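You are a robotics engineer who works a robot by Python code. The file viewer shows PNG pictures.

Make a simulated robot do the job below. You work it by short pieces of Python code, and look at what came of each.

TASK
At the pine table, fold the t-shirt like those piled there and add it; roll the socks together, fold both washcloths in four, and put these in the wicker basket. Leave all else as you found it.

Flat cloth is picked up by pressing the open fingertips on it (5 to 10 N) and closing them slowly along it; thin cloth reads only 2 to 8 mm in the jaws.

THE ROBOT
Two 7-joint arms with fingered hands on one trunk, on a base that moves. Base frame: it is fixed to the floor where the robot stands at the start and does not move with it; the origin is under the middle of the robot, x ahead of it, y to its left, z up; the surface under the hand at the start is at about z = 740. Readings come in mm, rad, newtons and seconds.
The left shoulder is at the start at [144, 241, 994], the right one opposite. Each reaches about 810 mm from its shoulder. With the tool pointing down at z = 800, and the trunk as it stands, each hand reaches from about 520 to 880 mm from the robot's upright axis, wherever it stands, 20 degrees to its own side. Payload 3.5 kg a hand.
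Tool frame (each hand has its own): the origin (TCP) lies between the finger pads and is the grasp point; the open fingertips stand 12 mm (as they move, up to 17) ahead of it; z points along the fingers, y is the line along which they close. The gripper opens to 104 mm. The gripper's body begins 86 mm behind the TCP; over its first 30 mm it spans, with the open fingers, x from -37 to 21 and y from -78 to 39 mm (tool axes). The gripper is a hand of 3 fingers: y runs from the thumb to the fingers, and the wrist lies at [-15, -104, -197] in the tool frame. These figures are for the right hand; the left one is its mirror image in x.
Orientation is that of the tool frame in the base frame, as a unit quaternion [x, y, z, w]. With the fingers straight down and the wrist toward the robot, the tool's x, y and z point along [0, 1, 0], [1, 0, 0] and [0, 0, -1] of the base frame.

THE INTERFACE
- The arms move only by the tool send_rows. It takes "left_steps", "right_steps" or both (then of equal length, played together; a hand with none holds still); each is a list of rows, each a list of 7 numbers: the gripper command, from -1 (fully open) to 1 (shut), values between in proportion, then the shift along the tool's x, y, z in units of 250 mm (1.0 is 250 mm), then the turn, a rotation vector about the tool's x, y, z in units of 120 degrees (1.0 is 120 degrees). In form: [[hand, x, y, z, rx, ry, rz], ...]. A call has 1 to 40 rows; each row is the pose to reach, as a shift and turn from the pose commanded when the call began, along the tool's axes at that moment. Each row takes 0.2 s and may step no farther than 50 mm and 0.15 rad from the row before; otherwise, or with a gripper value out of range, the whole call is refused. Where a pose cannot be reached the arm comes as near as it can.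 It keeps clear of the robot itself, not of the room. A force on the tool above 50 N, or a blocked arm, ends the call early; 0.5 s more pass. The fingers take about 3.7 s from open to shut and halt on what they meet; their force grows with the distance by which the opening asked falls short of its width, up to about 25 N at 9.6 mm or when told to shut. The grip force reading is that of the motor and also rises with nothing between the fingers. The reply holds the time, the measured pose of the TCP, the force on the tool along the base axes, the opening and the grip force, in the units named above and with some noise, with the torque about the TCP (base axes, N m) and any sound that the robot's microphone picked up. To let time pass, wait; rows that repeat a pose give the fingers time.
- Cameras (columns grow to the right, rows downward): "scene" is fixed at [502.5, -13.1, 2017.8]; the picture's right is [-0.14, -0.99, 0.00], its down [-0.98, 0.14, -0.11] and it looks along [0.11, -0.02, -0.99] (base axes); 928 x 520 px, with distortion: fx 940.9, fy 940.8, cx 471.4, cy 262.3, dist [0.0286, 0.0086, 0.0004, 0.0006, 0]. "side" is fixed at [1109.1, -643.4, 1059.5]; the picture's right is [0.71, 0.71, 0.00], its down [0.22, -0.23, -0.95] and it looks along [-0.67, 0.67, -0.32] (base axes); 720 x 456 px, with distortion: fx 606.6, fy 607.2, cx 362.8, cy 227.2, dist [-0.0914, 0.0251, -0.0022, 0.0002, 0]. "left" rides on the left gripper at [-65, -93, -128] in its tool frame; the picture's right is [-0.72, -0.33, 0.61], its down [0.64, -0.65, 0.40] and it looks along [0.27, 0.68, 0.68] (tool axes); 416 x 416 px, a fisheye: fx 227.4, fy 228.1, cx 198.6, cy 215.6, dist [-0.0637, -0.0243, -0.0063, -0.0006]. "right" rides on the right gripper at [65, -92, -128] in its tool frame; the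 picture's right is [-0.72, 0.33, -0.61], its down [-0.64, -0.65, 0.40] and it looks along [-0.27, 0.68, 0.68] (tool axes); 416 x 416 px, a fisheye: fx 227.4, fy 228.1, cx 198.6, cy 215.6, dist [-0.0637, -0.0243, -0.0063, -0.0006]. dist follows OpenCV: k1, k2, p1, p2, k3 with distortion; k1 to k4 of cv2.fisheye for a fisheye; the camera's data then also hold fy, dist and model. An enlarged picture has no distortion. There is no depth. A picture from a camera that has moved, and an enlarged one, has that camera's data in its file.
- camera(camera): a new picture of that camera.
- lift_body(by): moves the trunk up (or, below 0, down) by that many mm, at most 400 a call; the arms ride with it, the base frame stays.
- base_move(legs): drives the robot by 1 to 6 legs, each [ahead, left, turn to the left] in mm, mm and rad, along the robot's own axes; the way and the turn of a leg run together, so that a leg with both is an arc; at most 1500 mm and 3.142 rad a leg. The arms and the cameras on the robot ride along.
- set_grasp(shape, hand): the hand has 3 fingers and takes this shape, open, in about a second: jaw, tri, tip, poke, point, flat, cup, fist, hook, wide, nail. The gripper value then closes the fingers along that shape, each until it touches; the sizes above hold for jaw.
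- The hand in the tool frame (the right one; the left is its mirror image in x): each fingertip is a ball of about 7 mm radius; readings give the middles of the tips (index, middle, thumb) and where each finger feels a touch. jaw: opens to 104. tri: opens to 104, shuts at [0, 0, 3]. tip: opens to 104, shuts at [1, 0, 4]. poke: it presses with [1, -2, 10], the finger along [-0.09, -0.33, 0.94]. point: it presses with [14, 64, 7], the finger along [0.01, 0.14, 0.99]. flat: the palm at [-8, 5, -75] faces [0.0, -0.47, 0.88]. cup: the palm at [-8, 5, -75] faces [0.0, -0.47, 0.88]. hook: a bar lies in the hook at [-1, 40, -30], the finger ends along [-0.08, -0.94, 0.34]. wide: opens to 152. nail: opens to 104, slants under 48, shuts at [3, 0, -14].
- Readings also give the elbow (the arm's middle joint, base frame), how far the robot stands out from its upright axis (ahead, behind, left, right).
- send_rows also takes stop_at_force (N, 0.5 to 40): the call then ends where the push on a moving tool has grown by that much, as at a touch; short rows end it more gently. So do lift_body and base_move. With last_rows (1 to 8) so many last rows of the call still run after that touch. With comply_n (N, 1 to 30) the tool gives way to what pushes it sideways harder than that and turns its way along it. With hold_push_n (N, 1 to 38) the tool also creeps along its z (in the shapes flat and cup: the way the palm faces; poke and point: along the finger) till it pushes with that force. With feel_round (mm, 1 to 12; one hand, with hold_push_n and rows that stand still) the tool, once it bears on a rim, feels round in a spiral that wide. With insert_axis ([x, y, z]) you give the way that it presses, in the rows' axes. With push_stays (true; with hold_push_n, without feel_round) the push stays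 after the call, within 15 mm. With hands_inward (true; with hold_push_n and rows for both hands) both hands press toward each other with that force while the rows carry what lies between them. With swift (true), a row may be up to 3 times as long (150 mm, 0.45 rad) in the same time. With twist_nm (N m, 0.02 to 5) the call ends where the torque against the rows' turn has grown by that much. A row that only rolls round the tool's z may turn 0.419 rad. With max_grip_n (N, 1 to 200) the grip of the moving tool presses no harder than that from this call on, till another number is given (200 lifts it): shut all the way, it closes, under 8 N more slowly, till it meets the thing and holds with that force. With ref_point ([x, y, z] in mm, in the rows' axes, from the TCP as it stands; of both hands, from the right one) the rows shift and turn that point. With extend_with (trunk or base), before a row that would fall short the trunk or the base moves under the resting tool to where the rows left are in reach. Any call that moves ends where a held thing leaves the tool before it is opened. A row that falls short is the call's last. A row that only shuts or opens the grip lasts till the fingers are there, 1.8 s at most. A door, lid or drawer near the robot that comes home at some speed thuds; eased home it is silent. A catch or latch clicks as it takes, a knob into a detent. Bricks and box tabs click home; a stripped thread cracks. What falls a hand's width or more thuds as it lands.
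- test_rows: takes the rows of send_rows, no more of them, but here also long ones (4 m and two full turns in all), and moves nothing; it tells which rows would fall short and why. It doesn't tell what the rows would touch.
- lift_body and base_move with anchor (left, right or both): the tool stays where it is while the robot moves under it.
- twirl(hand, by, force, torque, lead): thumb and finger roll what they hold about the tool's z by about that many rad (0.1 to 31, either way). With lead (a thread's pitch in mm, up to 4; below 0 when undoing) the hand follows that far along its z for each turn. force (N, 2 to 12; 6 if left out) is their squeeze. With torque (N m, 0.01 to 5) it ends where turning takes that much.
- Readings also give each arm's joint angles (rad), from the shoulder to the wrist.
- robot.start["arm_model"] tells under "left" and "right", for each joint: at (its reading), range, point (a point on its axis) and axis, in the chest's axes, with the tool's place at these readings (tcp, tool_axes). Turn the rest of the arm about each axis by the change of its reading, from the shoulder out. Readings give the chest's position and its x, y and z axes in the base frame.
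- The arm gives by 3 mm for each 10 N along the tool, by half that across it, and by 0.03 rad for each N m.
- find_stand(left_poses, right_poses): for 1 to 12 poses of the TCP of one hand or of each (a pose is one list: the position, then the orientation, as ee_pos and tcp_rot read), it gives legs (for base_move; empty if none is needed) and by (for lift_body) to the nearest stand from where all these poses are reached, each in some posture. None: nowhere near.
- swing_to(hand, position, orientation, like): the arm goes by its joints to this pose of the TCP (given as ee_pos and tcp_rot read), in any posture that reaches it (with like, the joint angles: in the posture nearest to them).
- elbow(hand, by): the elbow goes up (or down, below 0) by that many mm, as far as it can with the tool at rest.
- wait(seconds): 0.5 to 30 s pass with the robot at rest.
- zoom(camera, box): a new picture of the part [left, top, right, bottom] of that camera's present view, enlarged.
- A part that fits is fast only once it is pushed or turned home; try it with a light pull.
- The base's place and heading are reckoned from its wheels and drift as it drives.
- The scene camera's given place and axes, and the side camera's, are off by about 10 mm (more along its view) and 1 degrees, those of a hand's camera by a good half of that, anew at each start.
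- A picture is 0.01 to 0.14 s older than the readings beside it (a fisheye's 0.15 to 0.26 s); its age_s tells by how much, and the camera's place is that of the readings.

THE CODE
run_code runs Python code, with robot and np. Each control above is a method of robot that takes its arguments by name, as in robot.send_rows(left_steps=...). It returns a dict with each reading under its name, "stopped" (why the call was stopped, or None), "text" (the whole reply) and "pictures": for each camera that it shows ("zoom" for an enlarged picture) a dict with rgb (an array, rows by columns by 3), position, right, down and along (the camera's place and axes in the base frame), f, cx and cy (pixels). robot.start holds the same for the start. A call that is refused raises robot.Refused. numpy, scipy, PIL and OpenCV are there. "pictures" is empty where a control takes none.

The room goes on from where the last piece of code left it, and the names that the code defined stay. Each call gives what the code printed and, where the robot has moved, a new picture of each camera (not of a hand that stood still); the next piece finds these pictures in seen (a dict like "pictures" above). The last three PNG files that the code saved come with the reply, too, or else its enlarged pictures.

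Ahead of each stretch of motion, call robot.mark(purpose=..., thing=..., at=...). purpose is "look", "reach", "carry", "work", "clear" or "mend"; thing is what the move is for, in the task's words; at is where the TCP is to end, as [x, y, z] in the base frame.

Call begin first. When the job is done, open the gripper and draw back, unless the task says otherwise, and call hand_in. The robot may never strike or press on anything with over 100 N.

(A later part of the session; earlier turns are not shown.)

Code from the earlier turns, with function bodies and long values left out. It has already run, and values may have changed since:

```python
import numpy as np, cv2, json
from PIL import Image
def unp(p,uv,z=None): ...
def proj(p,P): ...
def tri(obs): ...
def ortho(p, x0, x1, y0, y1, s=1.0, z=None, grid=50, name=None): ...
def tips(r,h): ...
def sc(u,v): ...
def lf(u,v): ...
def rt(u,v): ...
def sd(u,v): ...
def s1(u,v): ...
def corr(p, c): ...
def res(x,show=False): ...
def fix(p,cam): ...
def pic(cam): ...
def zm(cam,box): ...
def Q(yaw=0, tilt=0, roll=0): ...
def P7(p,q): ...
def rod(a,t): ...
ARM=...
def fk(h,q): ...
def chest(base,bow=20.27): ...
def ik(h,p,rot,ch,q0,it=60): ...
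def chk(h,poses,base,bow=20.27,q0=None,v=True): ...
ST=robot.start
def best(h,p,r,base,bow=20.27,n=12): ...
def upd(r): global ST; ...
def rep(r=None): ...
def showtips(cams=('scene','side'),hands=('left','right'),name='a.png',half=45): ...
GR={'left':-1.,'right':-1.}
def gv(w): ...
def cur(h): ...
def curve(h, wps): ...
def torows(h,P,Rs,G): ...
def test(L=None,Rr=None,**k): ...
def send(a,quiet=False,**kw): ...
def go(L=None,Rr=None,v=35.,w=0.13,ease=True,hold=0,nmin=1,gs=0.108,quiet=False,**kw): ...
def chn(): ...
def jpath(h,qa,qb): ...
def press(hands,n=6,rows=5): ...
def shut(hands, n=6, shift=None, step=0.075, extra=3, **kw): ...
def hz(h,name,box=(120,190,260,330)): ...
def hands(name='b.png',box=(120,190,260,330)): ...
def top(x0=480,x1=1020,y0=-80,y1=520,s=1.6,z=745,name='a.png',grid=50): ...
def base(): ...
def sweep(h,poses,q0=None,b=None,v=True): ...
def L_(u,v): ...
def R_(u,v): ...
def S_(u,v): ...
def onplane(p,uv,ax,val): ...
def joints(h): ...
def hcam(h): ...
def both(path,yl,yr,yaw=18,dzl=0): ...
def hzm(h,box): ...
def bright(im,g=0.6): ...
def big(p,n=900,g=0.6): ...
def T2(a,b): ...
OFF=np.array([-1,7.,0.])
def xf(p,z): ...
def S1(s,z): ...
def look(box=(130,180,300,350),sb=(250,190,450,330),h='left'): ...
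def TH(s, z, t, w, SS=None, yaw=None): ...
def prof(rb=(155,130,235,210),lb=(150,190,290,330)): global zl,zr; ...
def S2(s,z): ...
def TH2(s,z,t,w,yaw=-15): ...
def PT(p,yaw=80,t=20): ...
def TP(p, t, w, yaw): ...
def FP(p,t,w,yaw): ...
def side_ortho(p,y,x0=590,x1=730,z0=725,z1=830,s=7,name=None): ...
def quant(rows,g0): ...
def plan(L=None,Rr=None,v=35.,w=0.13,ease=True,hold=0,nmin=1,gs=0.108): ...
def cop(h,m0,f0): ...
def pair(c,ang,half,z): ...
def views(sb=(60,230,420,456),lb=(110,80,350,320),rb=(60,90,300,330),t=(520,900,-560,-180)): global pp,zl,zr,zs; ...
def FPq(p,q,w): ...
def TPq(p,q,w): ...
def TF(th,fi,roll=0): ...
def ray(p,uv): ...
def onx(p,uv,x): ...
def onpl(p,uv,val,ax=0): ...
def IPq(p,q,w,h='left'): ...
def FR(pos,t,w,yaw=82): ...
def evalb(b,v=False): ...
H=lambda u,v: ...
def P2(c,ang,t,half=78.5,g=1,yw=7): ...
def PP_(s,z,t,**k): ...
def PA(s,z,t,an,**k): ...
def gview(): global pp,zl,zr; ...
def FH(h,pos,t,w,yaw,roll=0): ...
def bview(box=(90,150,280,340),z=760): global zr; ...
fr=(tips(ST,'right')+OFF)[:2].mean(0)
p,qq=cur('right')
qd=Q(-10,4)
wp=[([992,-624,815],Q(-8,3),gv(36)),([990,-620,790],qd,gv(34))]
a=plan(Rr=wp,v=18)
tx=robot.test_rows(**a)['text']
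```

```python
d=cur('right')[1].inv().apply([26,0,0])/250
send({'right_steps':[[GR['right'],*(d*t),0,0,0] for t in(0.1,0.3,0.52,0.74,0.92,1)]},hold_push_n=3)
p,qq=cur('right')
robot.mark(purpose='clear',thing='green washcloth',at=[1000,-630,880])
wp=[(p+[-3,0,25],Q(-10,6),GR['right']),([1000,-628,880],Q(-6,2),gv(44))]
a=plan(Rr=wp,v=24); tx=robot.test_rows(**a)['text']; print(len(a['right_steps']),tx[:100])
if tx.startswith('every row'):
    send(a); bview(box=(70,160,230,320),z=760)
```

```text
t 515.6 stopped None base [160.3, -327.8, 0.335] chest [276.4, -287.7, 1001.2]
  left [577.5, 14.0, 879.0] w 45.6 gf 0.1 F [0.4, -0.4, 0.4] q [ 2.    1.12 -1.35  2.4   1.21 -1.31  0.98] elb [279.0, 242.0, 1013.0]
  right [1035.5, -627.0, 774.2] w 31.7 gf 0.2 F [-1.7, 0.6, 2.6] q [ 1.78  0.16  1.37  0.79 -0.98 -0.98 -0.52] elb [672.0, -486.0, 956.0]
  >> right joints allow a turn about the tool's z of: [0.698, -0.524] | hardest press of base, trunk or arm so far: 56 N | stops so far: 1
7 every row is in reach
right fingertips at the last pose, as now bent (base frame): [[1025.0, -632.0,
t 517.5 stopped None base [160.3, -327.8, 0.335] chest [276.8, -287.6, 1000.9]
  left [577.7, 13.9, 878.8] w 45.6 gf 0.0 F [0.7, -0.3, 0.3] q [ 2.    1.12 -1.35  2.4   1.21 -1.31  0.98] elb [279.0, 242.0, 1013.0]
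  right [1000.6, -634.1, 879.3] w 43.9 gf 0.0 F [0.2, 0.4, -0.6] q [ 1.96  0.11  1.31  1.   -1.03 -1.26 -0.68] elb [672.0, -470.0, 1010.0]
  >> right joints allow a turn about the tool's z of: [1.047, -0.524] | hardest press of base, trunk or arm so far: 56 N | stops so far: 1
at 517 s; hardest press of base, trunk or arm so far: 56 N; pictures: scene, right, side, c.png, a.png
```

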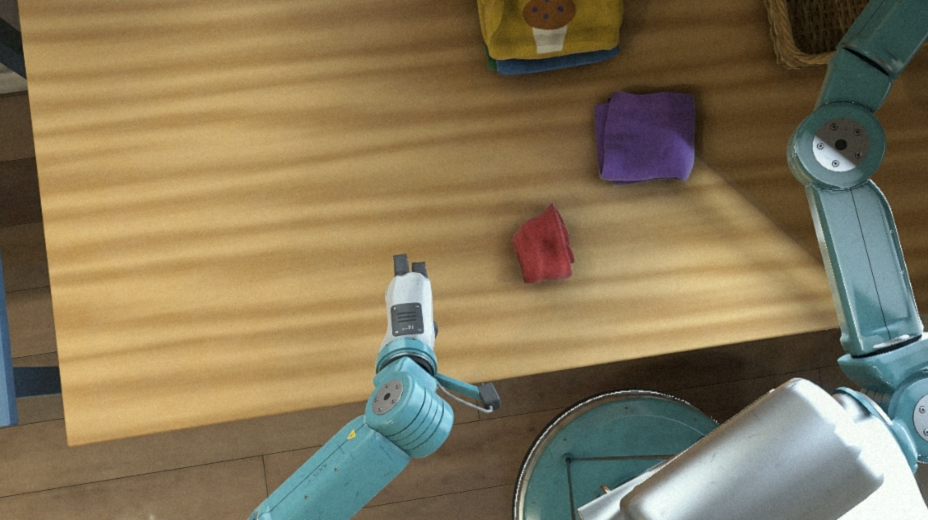

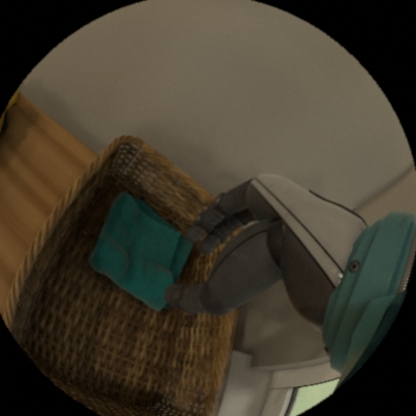

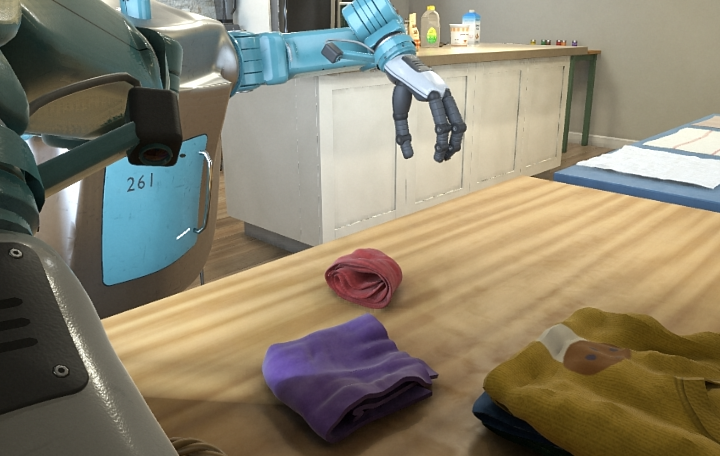

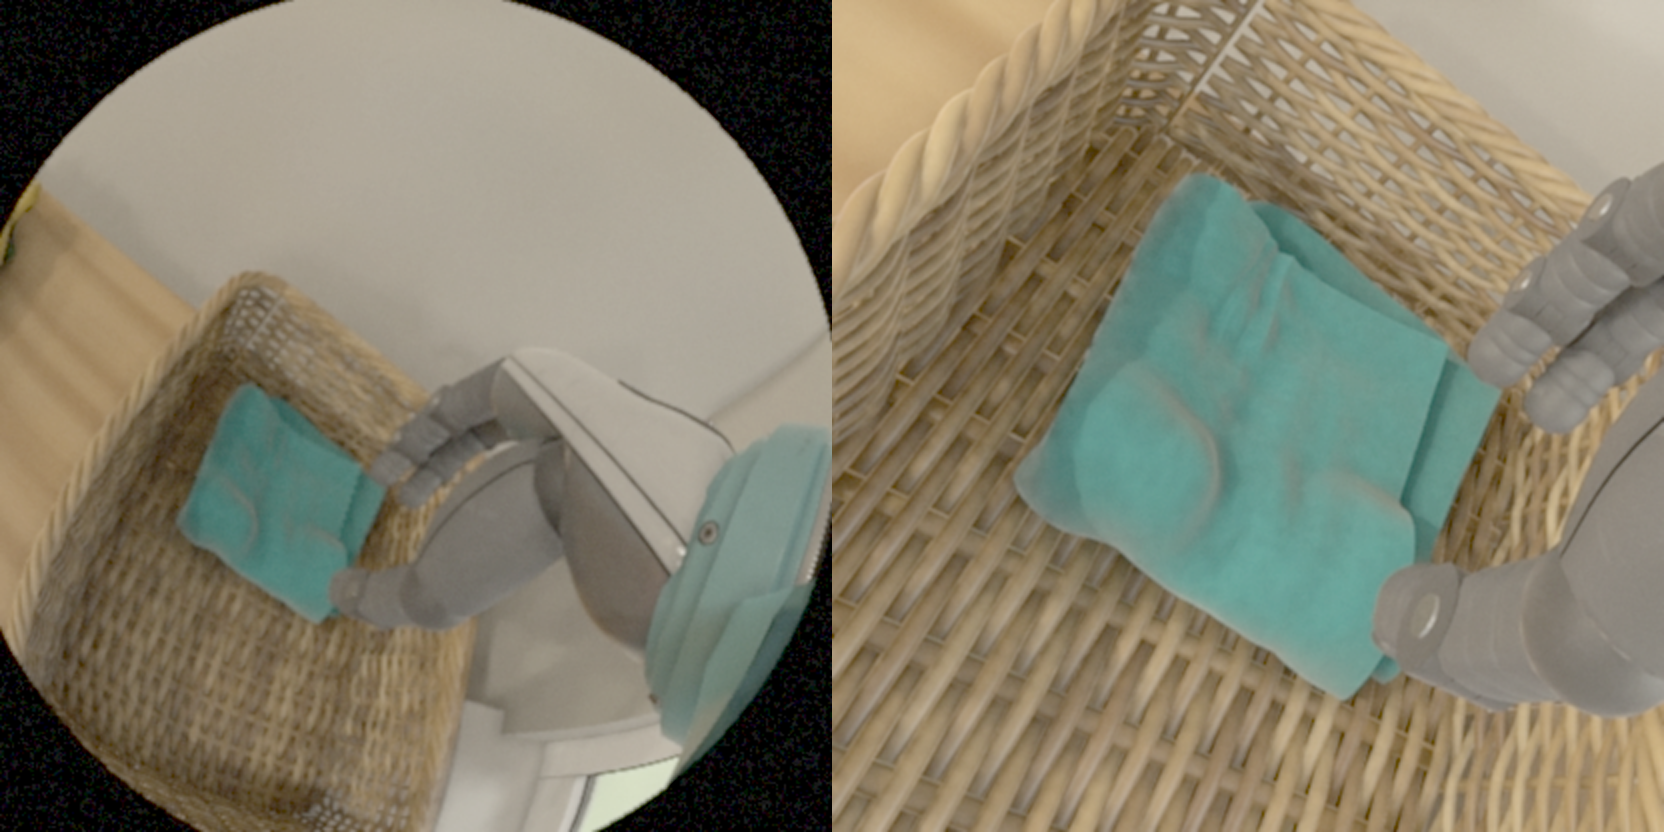

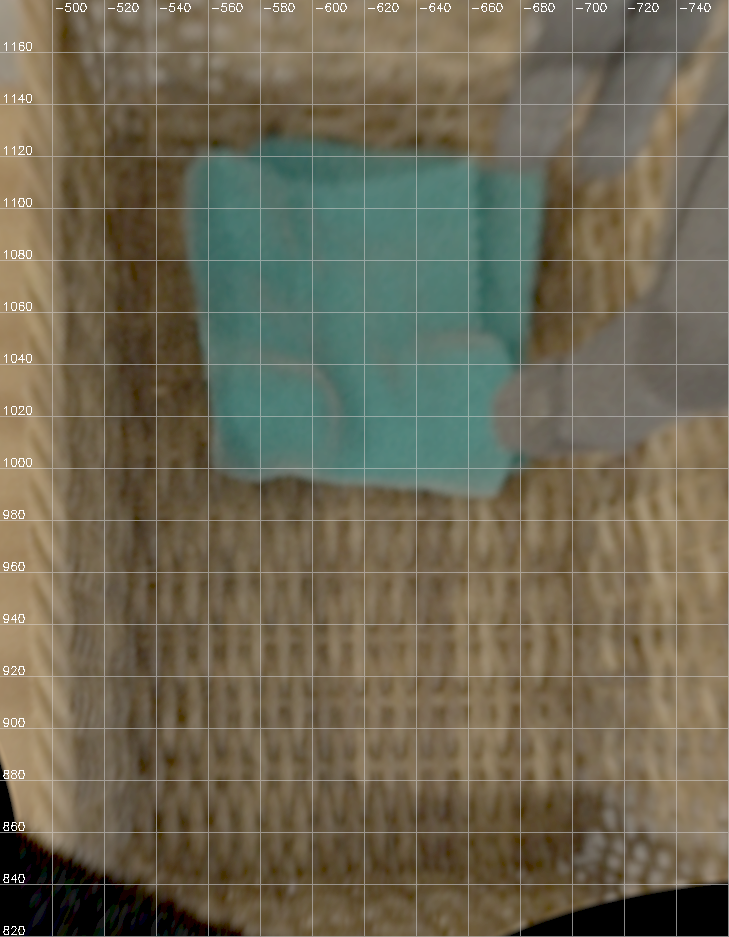

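```python
pA,qA=np.array([930,-570,950.]),Q(5,3); pB,qB=np.array([775,-385,900.]),Q(60,10)
q1=sweep('right',[([985,-618,920],Q(-3,2)),(pA,qA)])
q2=sweep('right',[(pB,qB)],q0=[1.9,0.9,-1.4,1.8,1.3,-1.0,0.0])
q3=sweep('right',[([765,-365,790],Q(74,13)),([765,-365,758],Q(74,13)),([766,-350,758],Q(74,32))],q0=q2)
c=chn()
for t in np.linspace(0,1,11):
    q_=q1+(q2-q1)*t; x,M,P,Z=fk('right',q_); print(round(t,1),'tcp',(c[1]@x+c[0]).round(),'elbow',(c[1]@P[3]+c[0]).round(),'wrist',(c[1]@P[5]+c[0]).round(),'z',(c[1]@M)[:,2].round(2))
```

```text
right [ 985 -618  920] [] err 0 margin 0.48 j2 elbow [ 669. -455. 1030.] q [ 2.02  0.08  1.26  1.05 -1.04 -1.37 -0.73]
  right [ 930. -570.  950.] [] err 0 margin 0.27 j2 elbow [ 649. -393. 1045.] q [ 2.06 -0.13  1.26  1.41 -1.06 -1.54 -0.97]
  right [ 775. -385.  900.] [] err 0 margin 0.49 j4 elbow [ 569. -732.  992.] q [ 1.79  1.28 -1.13  2.02  1.65 -1.05  0.04]
  right [ 765 -365  790] [] err 0 margin 0.55 j4 elbow [ 566. -730.  949.] q [ 1.44  1.25 -1.11  1.97  1.74 -0.79 -0.41]
  right [ 765 -365  758] [] err 0 margin 0.57 j4 elbow [ 564. -728.  933.] q [ 1.3   1.23 -1.05  1.95  1.69 -0.75 -0.44]
  right [ 766 -350  758] [] err 0 margin 0.59 j4 elbow [ 529. -737.  885.] q [ 0.76  1.18 -0.59  1.93  2.01 -0.54 -0.91]
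0.0 tcp [ 930. -570.  950.] elbow [ 649. -393. 1045.] wrist [ 817. -595. 1141.] z [ 0.05  0.   -1.  ]
0.1 tcp [ 944. -649. 1047.] elbow [ 662. -431. 1043.] wrist [ 773. -640. 1191.] z [ 0.37 -0.07 -0.93]
0.2 tcp [ 931. -698. 1155.] elbow [ 669. -468. 1039.] wrist [ 726. -659. 1236.] z [ 0.63 -0.2  -0.75]
0.3 tcp [ 903. -703. 1257.] elbow [ 672. -505. 1035.] wrist [ 686. -653. 1273.] z [ 0.8  -0.3  -0.52]
0.4 tcp [ 877. -660. 1332.] elbow [ 670. -541. 1030.] wrist [ 658. -627. 1296.] z [ 0.9  -0.31 -0.29]
0.5 tcp [ 862. -584. 1361.] elbow [ 664. -576. 1024.] wrist [ 647. -591. 1303.] z [ 0.96 -0.22 -0.15]
0.6 tcp [ 863. -496. 1335.] elbow [ 653. -610. 1017.] wrist [ 651. -552. 1291.] z [ 0.98 -0.08 -0.16]
0.7 tcp [ 869. -422. 1256.] elbow [ 639. -643. 1010.] wrist [ 667. -519. 1260.] z [ 0.94  0.06 -0.32]
0.8 tcp [ 864. -379. 1140.] elbow [ 621. -674. 1003.] wrist [ 689. -500. 1211.] z [ 0.8   0.14 -0.59]
0.9 tcp [ 834. -370. 1012.] elbow [ 597. -704.  997.] wrist [ 710. -497. 1148.] z [ 0.5   0.15 -0.85]
1.0 tcp [ 775. -385.  900.] elbow [ 569. -732.  992.] wrist [ 720. -511. 1076.] z [ 0.09  0.15 -0.98]
at 517 s; hardest press of base, trunk or arm so far: 56 N; pictures: none, as the robot has not moved
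```

```python
import inspect
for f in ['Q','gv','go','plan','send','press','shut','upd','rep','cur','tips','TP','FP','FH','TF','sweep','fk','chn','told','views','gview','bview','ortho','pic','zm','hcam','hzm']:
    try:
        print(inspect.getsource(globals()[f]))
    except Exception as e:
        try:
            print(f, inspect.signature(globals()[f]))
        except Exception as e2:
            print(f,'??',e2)
rep()
print(OFF, GR)
```

```text
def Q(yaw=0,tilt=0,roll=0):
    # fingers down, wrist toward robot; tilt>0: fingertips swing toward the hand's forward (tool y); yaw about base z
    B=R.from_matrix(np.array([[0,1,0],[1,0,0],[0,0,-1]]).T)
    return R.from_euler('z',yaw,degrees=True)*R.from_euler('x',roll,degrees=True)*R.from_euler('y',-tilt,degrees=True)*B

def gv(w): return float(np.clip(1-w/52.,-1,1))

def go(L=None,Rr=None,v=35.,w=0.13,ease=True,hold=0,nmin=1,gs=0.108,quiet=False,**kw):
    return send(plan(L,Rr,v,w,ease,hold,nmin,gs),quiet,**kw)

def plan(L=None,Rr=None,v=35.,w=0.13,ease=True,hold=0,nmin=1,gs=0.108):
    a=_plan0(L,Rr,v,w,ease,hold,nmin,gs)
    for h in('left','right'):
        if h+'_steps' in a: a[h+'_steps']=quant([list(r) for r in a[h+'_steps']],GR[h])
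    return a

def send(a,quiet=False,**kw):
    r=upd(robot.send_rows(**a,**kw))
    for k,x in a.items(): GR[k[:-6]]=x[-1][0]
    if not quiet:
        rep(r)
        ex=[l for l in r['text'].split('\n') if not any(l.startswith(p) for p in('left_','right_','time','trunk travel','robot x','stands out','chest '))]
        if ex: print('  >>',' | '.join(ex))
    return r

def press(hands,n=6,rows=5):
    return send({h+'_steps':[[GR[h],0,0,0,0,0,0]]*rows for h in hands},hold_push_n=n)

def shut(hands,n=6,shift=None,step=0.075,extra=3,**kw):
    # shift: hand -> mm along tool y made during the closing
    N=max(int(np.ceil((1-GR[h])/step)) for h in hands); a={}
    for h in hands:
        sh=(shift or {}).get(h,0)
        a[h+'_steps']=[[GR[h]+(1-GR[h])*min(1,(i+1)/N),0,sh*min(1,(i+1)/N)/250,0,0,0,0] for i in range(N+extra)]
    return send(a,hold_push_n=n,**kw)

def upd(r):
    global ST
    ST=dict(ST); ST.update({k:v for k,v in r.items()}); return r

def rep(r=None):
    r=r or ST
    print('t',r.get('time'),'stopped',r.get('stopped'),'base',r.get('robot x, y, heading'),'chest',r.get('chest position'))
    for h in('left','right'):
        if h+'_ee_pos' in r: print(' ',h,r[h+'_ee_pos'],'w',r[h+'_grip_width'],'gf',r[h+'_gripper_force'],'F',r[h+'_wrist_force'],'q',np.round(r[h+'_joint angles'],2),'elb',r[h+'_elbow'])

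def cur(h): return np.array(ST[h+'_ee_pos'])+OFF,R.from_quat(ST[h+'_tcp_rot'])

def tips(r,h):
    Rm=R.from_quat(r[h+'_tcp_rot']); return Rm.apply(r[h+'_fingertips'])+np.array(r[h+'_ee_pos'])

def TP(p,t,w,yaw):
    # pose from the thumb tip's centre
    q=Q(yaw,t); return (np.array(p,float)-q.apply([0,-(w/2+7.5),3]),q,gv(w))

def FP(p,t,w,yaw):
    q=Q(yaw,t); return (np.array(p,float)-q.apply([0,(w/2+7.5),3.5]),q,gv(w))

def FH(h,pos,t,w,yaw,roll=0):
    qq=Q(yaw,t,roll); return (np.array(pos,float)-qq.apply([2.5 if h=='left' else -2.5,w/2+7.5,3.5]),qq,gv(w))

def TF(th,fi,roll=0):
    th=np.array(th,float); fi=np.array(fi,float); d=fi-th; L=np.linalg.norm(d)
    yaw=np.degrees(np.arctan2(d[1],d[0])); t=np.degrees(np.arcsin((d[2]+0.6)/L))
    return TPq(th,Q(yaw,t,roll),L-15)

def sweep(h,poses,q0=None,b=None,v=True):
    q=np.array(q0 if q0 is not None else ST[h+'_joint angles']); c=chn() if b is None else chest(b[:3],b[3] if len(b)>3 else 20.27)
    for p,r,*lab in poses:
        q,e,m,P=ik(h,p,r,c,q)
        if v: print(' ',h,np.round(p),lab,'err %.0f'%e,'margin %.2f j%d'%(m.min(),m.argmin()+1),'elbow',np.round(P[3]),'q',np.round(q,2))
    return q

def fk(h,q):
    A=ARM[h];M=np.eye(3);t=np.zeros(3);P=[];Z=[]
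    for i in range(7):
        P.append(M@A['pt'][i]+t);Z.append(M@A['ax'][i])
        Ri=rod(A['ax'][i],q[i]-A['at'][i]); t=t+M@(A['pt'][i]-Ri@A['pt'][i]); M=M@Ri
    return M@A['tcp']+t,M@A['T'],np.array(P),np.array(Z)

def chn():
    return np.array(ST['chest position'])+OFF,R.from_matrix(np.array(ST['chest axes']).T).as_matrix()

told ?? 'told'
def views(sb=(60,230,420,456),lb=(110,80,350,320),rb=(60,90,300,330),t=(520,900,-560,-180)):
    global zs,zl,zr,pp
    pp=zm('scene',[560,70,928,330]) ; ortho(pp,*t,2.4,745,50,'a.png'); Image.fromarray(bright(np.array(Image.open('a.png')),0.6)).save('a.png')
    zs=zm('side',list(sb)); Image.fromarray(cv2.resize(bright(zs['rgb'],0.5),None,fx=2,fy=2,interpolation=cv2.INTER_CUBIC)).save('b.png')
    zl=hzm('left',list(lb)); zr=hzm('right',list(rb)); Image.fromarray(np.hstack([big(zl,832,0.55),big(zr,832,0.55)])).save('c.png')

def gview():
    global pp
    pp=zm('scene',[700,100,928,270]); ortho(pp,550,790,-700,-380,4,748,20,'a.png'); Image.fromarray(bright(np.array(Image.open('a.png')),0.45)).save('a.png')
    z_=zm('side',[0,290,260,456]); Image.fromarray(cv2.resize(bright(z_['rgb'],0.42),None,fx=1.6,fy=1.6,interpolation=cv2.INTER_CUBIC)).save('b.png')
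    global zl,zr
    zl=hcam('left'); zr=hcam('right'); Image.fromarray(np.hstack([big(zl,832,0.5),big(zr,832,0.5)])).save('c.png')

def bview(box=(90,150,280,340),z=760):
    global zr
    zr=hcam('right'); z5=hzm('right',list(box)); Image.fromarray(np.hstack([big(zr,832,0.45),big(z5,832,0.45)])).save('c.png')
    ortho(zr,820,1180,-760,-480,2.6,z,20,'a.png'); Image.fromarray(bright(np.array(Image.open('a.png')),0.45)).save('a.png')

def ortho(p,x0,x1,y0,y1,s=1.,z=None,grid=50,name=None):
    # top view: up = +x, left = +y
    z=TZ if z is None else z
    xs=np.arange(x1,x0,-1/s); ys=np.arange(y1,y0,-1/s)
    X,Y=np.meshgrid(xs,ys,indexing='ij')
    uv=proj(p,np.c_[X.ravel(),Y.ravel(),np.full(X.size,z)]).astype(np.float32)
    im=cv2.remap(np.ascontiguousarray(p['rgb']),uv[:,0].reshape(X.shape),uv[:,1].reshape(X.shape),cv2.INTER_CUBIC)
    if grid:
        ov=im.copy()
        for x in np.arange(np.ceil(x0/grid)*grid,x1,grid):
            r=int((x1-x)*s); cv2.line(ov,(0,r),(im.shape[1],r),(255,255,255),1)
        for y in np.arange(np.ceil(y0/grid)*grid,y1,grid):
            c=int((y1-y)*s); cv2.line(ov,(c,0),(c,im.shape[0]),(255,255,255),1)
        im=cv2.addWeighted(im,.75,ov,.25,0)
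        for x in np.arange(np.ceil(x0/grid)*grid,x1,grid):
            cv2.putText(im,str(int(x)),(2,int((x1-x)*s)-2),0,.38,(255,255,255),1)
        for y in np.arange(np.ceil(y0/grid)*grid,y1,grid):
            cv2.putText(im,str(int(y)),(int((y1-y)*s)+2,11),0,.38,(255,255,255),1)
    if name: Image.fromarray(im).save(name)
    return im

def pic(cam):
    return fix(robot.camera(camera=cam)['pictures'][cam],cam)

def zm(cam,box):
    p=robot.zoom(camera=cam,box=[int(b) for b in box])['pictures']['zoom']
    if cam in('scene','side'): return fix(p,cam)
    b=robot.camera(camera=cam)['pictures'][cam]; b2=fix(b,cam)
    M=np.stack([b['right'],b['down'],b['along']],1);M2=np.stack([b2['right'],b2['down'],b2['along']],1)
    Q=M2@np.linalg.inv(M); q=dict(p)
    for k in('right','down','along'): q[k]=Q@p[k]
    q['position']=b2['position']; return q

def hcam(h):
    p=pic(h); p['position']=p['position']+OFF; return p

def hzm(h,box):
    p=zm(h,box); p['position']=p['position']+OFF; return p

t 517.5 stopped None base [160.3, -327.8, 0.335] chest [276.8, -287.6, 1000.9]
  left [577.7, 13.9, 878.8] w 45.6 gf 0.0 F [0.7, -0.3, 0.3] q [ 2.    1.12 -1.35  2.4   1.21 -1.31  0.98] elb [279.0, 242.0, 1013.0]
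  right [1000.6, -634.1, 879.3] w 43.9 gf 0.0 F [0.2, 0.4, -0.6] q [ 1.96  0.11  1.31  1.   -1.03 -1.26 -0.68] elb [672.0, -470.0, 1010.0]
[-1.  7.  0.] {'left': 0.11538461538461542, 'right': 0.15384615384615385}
at 517 s; hardest press of base, trunk or arm so far: 56 N; pictures: none, as the robot has not moved
```

```python
pp=pic('scene'); Image.fromarray(cv2.resize(bright(pp['rgb'],0.7),None,fx=1.6,fy=1.6,interpolation=cv2.INTER_CUBIC)).save('a.png')
pp2=zm('scene',[560,40,928,330]); ortho(pp2,520,960,-600,-80,2.2,748,50,'b.png'); Image.fromarray(bright(np.array(Image.open('b.png')),0.6)).save('b.png')
ps=pic('side'); Image.fromarray(cv2.resize(bright(ps['rgb'],0.6),None,fx=1.8,fy=1.8,interpolation=cv2.INTER_CUBIC)).save('c.png')
print(ARM['right'].keys(), ARM['right'].get('range',ARM['right'].get('lo')))
```

```text
dict_keys(['at', 'rg', 'pt', 'ax', 'tcp', 'T']) None
at 517 s; hardest press of base, trunk or arm so far: 56 N; pictures: a.png, b.png, c.png
```

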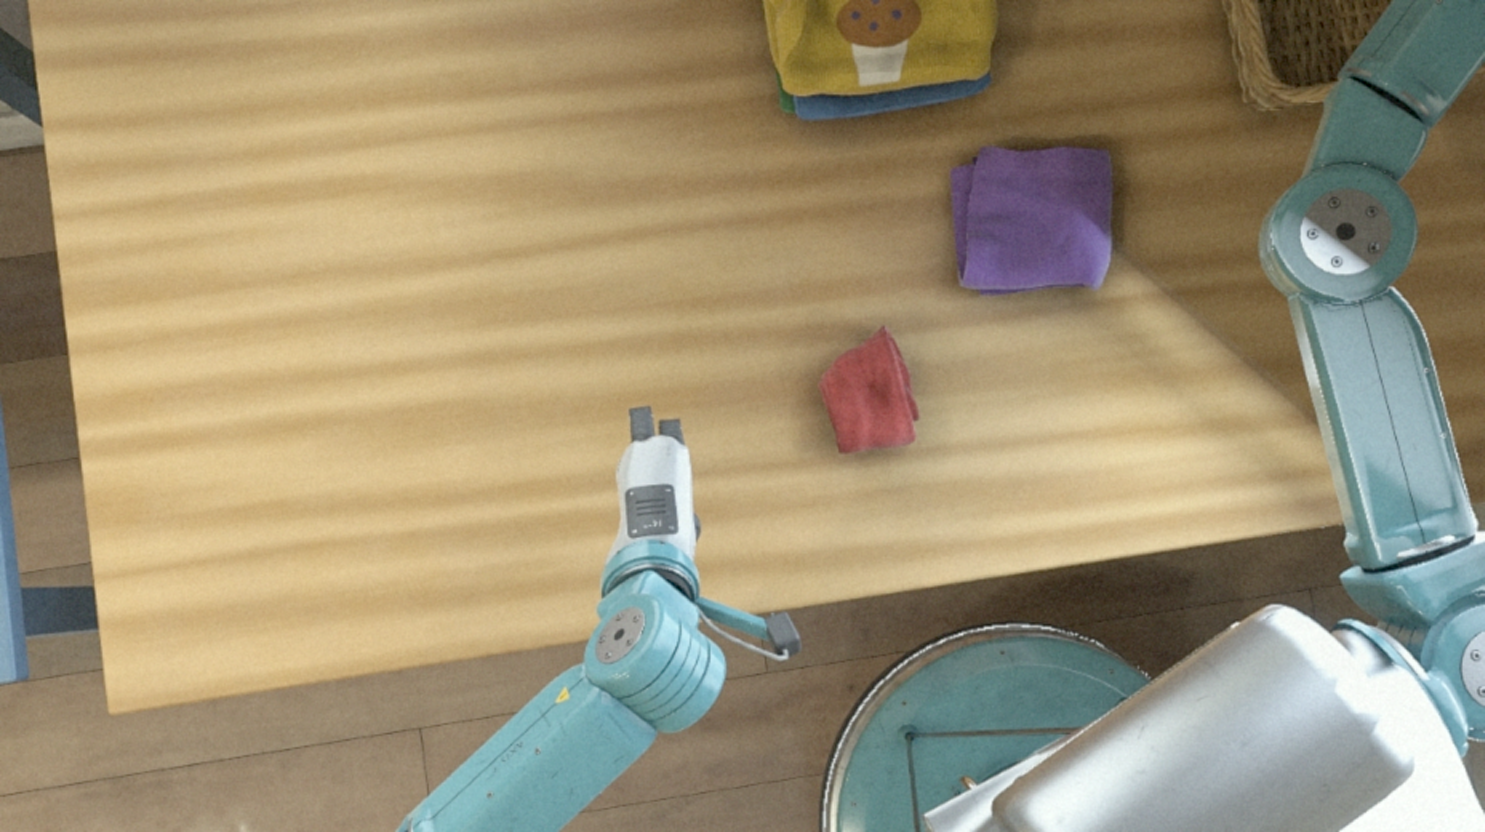

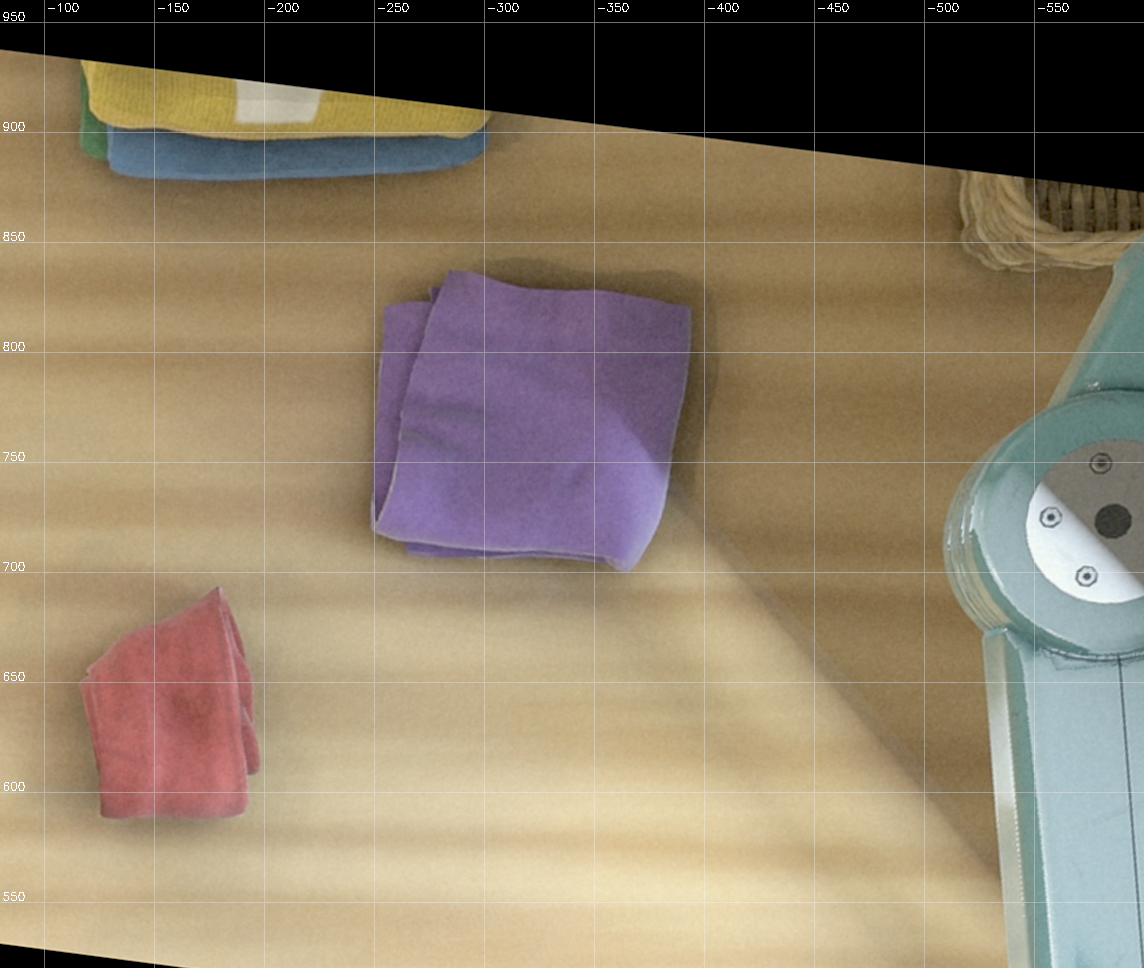

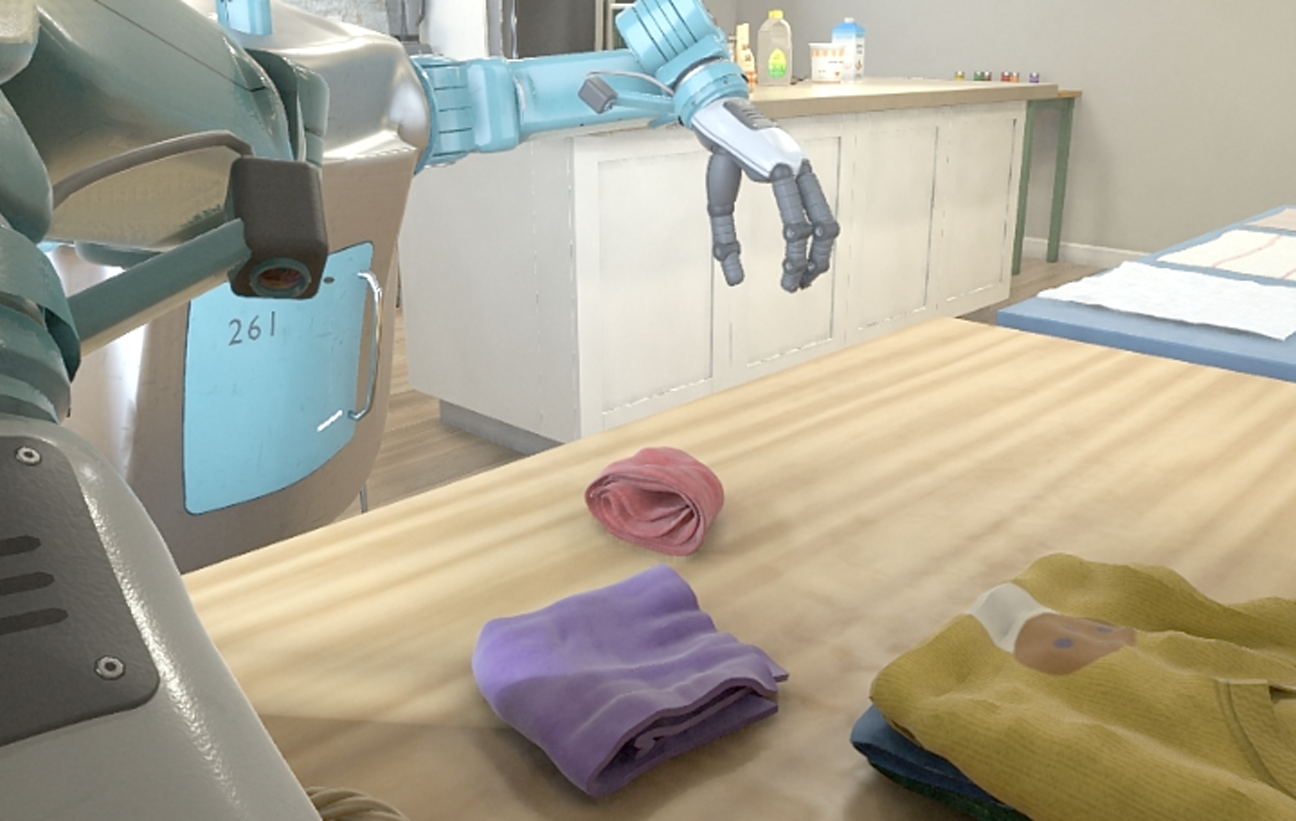

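```python
told=lambda p:(np.array(p,float)-OFF).tolist()
g0=TF([760,-397,747.5],[772,-335,762])
print(np.round(g0[0]),g0[1].as_euler('zyx',degrees=True),g0[2])
pre=np.array([762,-385,890.]); qpre=Q(70,12)
ql=sweep('right',[(pre,qpre),(g0[0],g0[1])],q0=[1.79,1.28,-1.13,2.02,1.65,-1.05,0.04])
ql=sweep('right',[(pre,qpre)],q0=[1.79,1.28,-1.13,2.02,1.65,-1.05,0.04],v=False)
a=plan(Rr=[([990,-620,925],Q(-4,2),gv(48)),([950,-585,955],Q(3,3),gv(50))])
print(robot.test_rows(**a)['text'])
robot.mark(purpose='reach',thing='purple washcloth',at=told(pre))
send(a)
try:
    r=upd(robot.swing_to(hand='right',position=told(pre),orientation=qpre.as_quat().tolist(),like=[float(x) for x in ql]))
    rep(); print(r['text'])
except robot.Refused as e:
    print('REFUSED',e)
```

```text
[ 766. -367.  758.] [-169.341    2.538 -166.76 ] 0.04242492241820961
  right [ 762. -385.  890.] [] err 0 margin 0.52 j4 elbow [ 563. -736.  981.] q [ 1.66  1.3  -1.03  2.    1.8  -1.02 -0.23]
  right [ 766. -367.  758.] [] err 0 margin 0.63 j4 elbow [ 567. -724.  928.] q [ 1.28  1.21 -1.02  1.89  1.81 -0.81 -0.62]
every row is in reach
right fingertips at the last pose, as now bent (base frame): [[980.0, -585.0, 952.0], [981.0, -602.0, 952.0], [922.0, -594.0, 950.0]]
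t 519.4 stopped None base [160.3, -327.8, 0.335] chest [276.9, -287.7, 1000.9]
  left [577.8, 13.9, 878.9] w 45.6 gf 0.2 F [0.7, -0.2, 0.4] q [ 2.    1.12 -1.35  2.4   1.21 -1.31  0.98] elb [279.0, 242.0, 1013.0]
  right [951.1, -593.1, 954.9] w 48.9 gf 0.0 F [0.1, -0.2, -0.6] q [ 2.06 -0.05  1.22  1.28 -1.04 -1.52 -0.88] elb [659.0, -424.0, 1044.0]
  >> right joints allow a turn about the tool's z of: [1.571, -0.873] | hardest press of base, trunk or arm so far: 56 N | stops so far: 1
t 523.4 stopped None base [160.3, -327.8, 0.335] chest [276.8, -287.7, 1001.1]
  left [577.7, 13.9, 878.9] w 45.6 gf 0.1 F [0.6, -0.1, -0.2] q [ 2.    1.12 -1.35  2.4   1.21 -1.31  0.98] elb [279.0, 242.0, 1013.0]
  right [762.6, -392.4, 889.6] w 48.9 gf 0.0 F [-0.3, 1.0, -1.1] q [ 1.6   1.29 -0.96  2.    1.79 -1.04 -0.23] elb [564.0, -743.0, 976.0]
time: 523.4
left_ee_pos: [577.7, 13.9, 878.9]
left_tcp_rot: [0.713, 0.7, 0.031, 0.033]
left_wrist_force: [0.6, -0.1, -0.2]
left_moment: [0.03, 0.08, -0.01]
left_grip_width: 45.6
left_gripper_force: 0.1
left_shape: jaw
left_fingertips: [[-6.2, 29.7, 3.6], [10.7, 30.8, 3.5], [1.0, -31.1, 1.6]]
left_joint angles: [2.004, 1.124, -1.353, 2.402, 1.21, -1.307, 0.984]
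left_elbow: [279.0, 242.0, 1013.0]
right_ee_pos: [762.6, -392.4, 889.6]
right_tcp_rot: [0.172, 0.979, 0.104, 0.017]
right_wrist_force: [-0.3, 1.0, -1.1]
right_moment: [-0.01, -0.07, -0.07]
right_grip_width: 48.9
right_gripper_force: 0.0
right_shape: jaw
right_fingertips: [[5.7, 32.6, 4.2], [-11.2, 31.3, 4.0], [0.1, -32.1, 2.9]]
right_joint angles: [1.602, 1.29, -0.965, 1.998, 1.794, -1.037, -0.227]
right_elbow: [564.0, -743.0, 976.0]
trunk travel left (down, up): [-95.0, 659.0]
robot x, y, heading: [160.3, -327.8, 0.335]
stands out: [600.0, 240.0, 560.0, 590.0]
chest position: [276.8, -287.7, 1001.1]
chest axes: [[0.8879, 0.3035, -0.3458], [-0.3235, 0.9462, 0.0], [0.3272, 0.1118, 0.9383]]
hardest press of base, trunk or arm so far: 56 N
stops so far: 1
at 523 s; hardest press of base, trunk or arm so far: 56 N; pictures: scene, right, side
```

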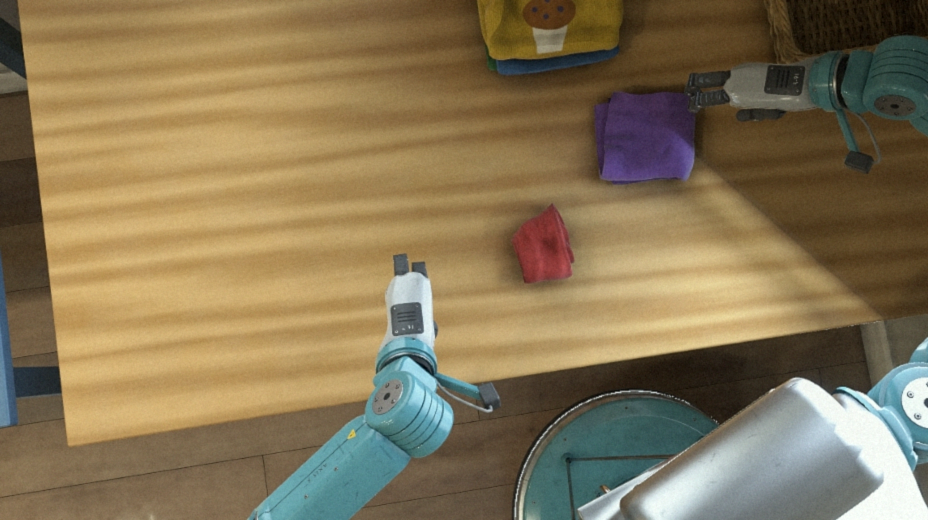

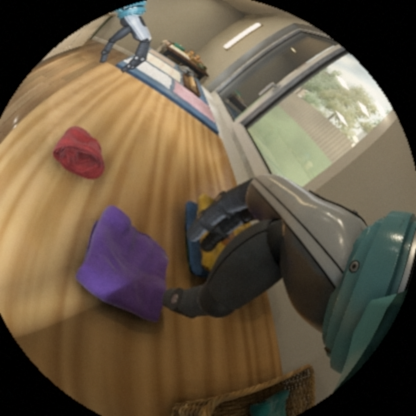

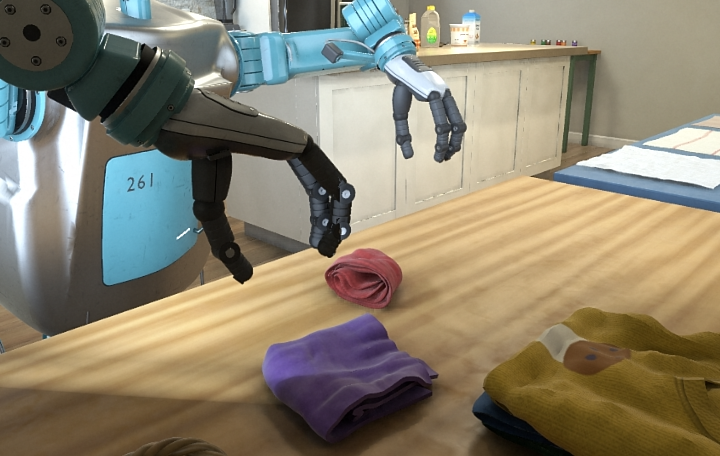

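```python
zr=hcam('right'); z5=hzm('right',[60,190,200,330])
ortho(z5,670,870,-430,-220,4,755,20,'a.png'); Image.fromarray(bright(np.array(Image.open('a.png')),0.55)).save('a.png')
zs=zm('side',[230,290,470,456]); Image.fromarray(cv2.resize(bright(zs['rgb'],0.5),None,fx=1.7,fy=1.7,interpolation=cv2.INTER_CUBIC)).save('b.png')
Image.fromarray(big(z5,900,0.5)).save('c.png')
P=[TF([760,-397,747.5],[773,-335,762])[:2],TF([766,-365,747.5],[773,-335,762])[:2],
(np.array([765,-335,830.]),Q(72,25)),(np.array([770,-345,930.]),Q(60,15)),(np.array([830,-470,975.]),Q(25,10)),(np.array([930,-600,965.]),Q(0,5)),(np.array([990,-620,900.]),Q(0,5)),(np.array([960,-620,830.]),Q(0,5)),(np.array([915,-620,772.]),Q(0,0))]
sweep('right',P)
c=chn(); sh=c[0]+c[1]@ARM['right']['pt'][1]; print('shoulder',np.round(sh))
for p,q in P: 
    w_=p+q.apply([-15,-104,-197]); print(np.round(w_),np.round(np.linalg.norm(w_-sh)))
```

```text
right [ 766. -367.  758.] [] err 0 margin 0.62 j4 elbow [ 566. -724.  925.] q [ 1.25  1.2  -0.98  1.89  1.78 -0.81 -0.59]
  right [ 769. -351.  758.] [] err 0 margin 0.63 j4 elbow [ 545. -729.  892.] q [ 0.92  1.17 -0.69  1.89  1.93 -0.66 -0.81]
  right [ 765. -335.  830.] [] err 0 margin 0.48 j4 elbow [ 557. -728.  915.] q [ 1.1   1.19 -0.69  2.03  1.68 -0.72 -0.35]
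  right [ 770. -345.  930.] [] err 0 margin 0.46 j4 elbow [ 594. -705.  963.] q [ 1.58  1.13 -0.79  2.05  1.51 -1.15  0.16]
  right [ 830. -470.  975.] [] err 0 margin 0.58 j4 elbow [ 568. -732. 1005.] q [ 1.87  1.27 -0.95  1.93  1.34 -1.4   0.52]
  right [ 930. -600.  965.] [] err 0 margin 0.56 j6 elbow [ 586. -715. 1015.] q [ 1.98  1.19 -1.1   1.41  1.15 -1.44  0.47]
  right [ 990. -620.  900.] [] err 0 margin 0.79 j6 elbow [ 609. -690.  998.] q [ 1.87  1.08 -1.12  1.11  1.14 -1.22  0.31]
  right [ 960. -620.  830.] [] err 0 margin 0.92 j6 elbow [ 577. -724.  972.] q [ 1.65  1.23 -1.11  1.37  1.12 -1.08  0.48]
  right [ 915. -620.  772.] [] err 0 margin 0.97 j6 elbow [ 552. -743.  965.] q [ 1.49  1.33 -1.11  1.52  1.13 -1.04  0.59]
shoulder [ 371. -502.  994.]
[ 751. -514.  925.] 386.0
[ 743. -531.  888.] 387.0
[ 724. -508.  965.] 354.0
[ 707. -484. 1093.] 351.0
[ 713. -541. 1151.] 377.0
[ 809. -615. 1152.] 479.0
[ 869. -635. 1087.] 524.0
[ 839. -635. 1017.] 487.0
[ 811. -635.  969.] 460.0
at 523 s; hardest press of base, trunk or arm so far: 56 N; pictures: a.png, b.png, c.png
```

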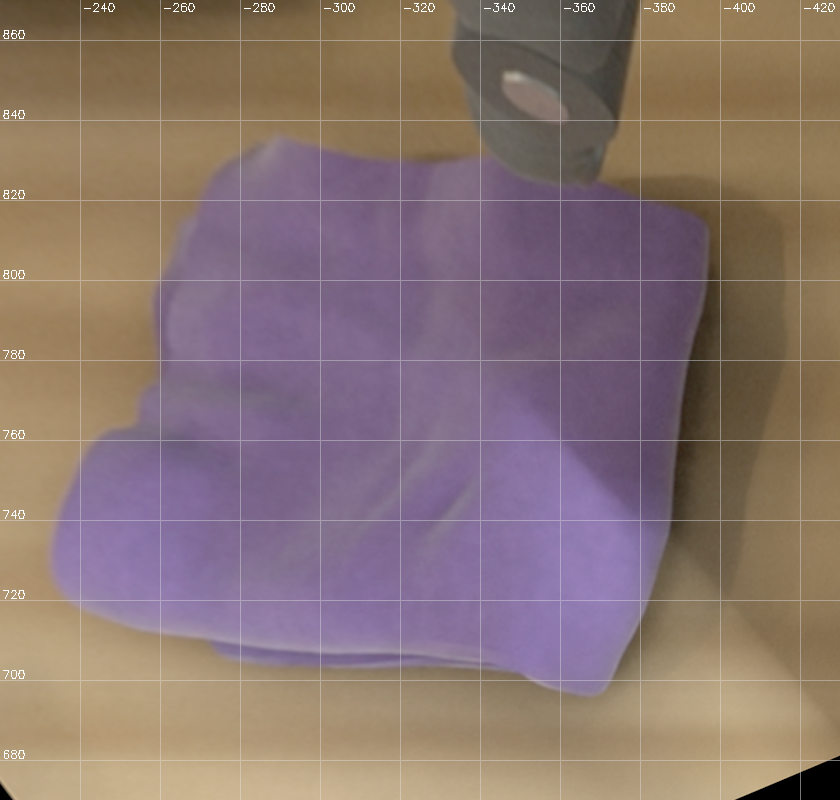

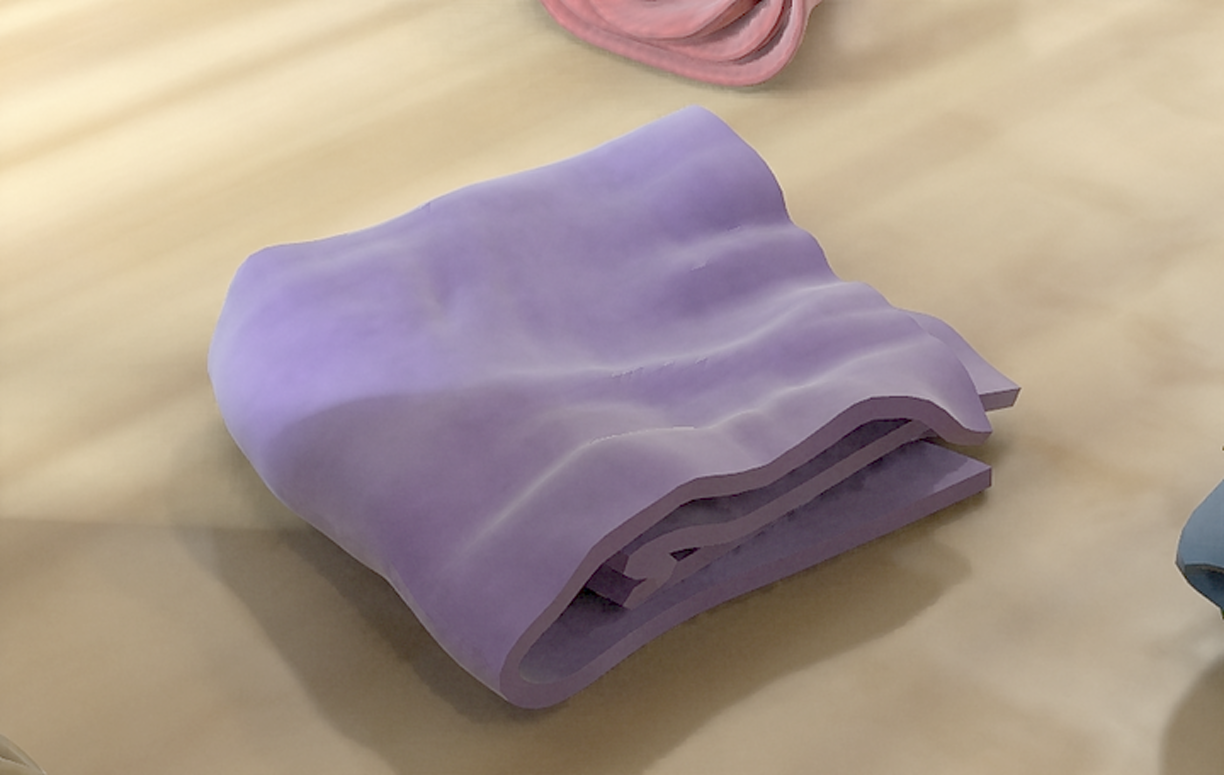

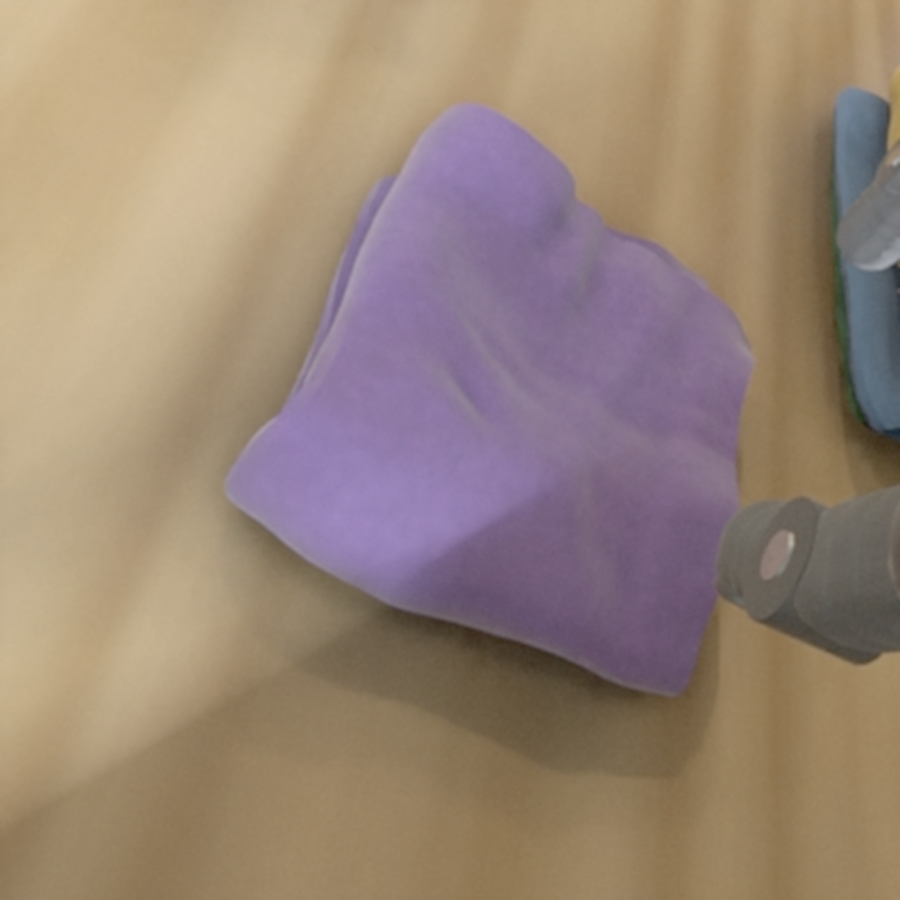

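```python
TH0=np.array([756,-404,748.]); FI=np.array([769,-340,763.])
g0=TF(TH0,FI); print(np.round(g0[0]),(1-g0[2])*52)
robot.mark(purpose='reach',thing='purple washcloth',at=told(g0[0]))
a=plan(Rr=[(g0[0]+[0,-3,45],g0[1],g0[2]),(g0[0]+[0,0,10],g0[1],g0[2]),g0],v=22)
print(robot.test_rows(**a)['text'][:60])
r=send(a); print(np.round(tips(ST,'right')+OFF,1))
zs=zm('side',[200,250,470,456]); Image.fromarray(cv2.resize(bright(zs['rgb'],0.45),None,fx=1.5,fy=1.5,interpolation=cv2.INTER_CUBIC)).save('b.png')
z5=hzm('right',[60,110,280,330]); Image.fromarray(big(z5,900,0.5)).save('c.png')
```

```text
[ 762. -373.  759.] 52.00746227100382
every row is in reach
right fingertips at the last pose, as 
t 525.4 stopped None base [160.3, -327.8, 0.335] chest [276.6, -287.7, 1001.2]
  left [577.6, 13.9, 879.0] w 45.6 gf 0.0 F [0.7, -0.2, -0.3] q [ 2.    1.12 -1.35  2.4   1.21 -1.31  0.98] elb [279.0, 242.0, 1013.0]
  right [764.4, -379.8, 760.6] w 51.2 gf 0.1 F [-0.4, 0.6, 2.2] q [ 1.29  1.24 -1.04  1.91  1.83 -0.78 -0.62] elb [563.0, -737.0, 934.0]
  >> right joints allow a turn about the tool's z of: [2.967, -2.793] | hardest press of base, trunk or arm so far: 56 N | stops so far: 1
[[ 764.4 -339.6  764.2]
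 [ 780.  -342.2  764.7]
 [ 757.4 -404.6  749.3]]
at 525 s; hardest press of base, trunk or arm so far: 56 N; pictures: scene, right, side, b.png, c.png
```

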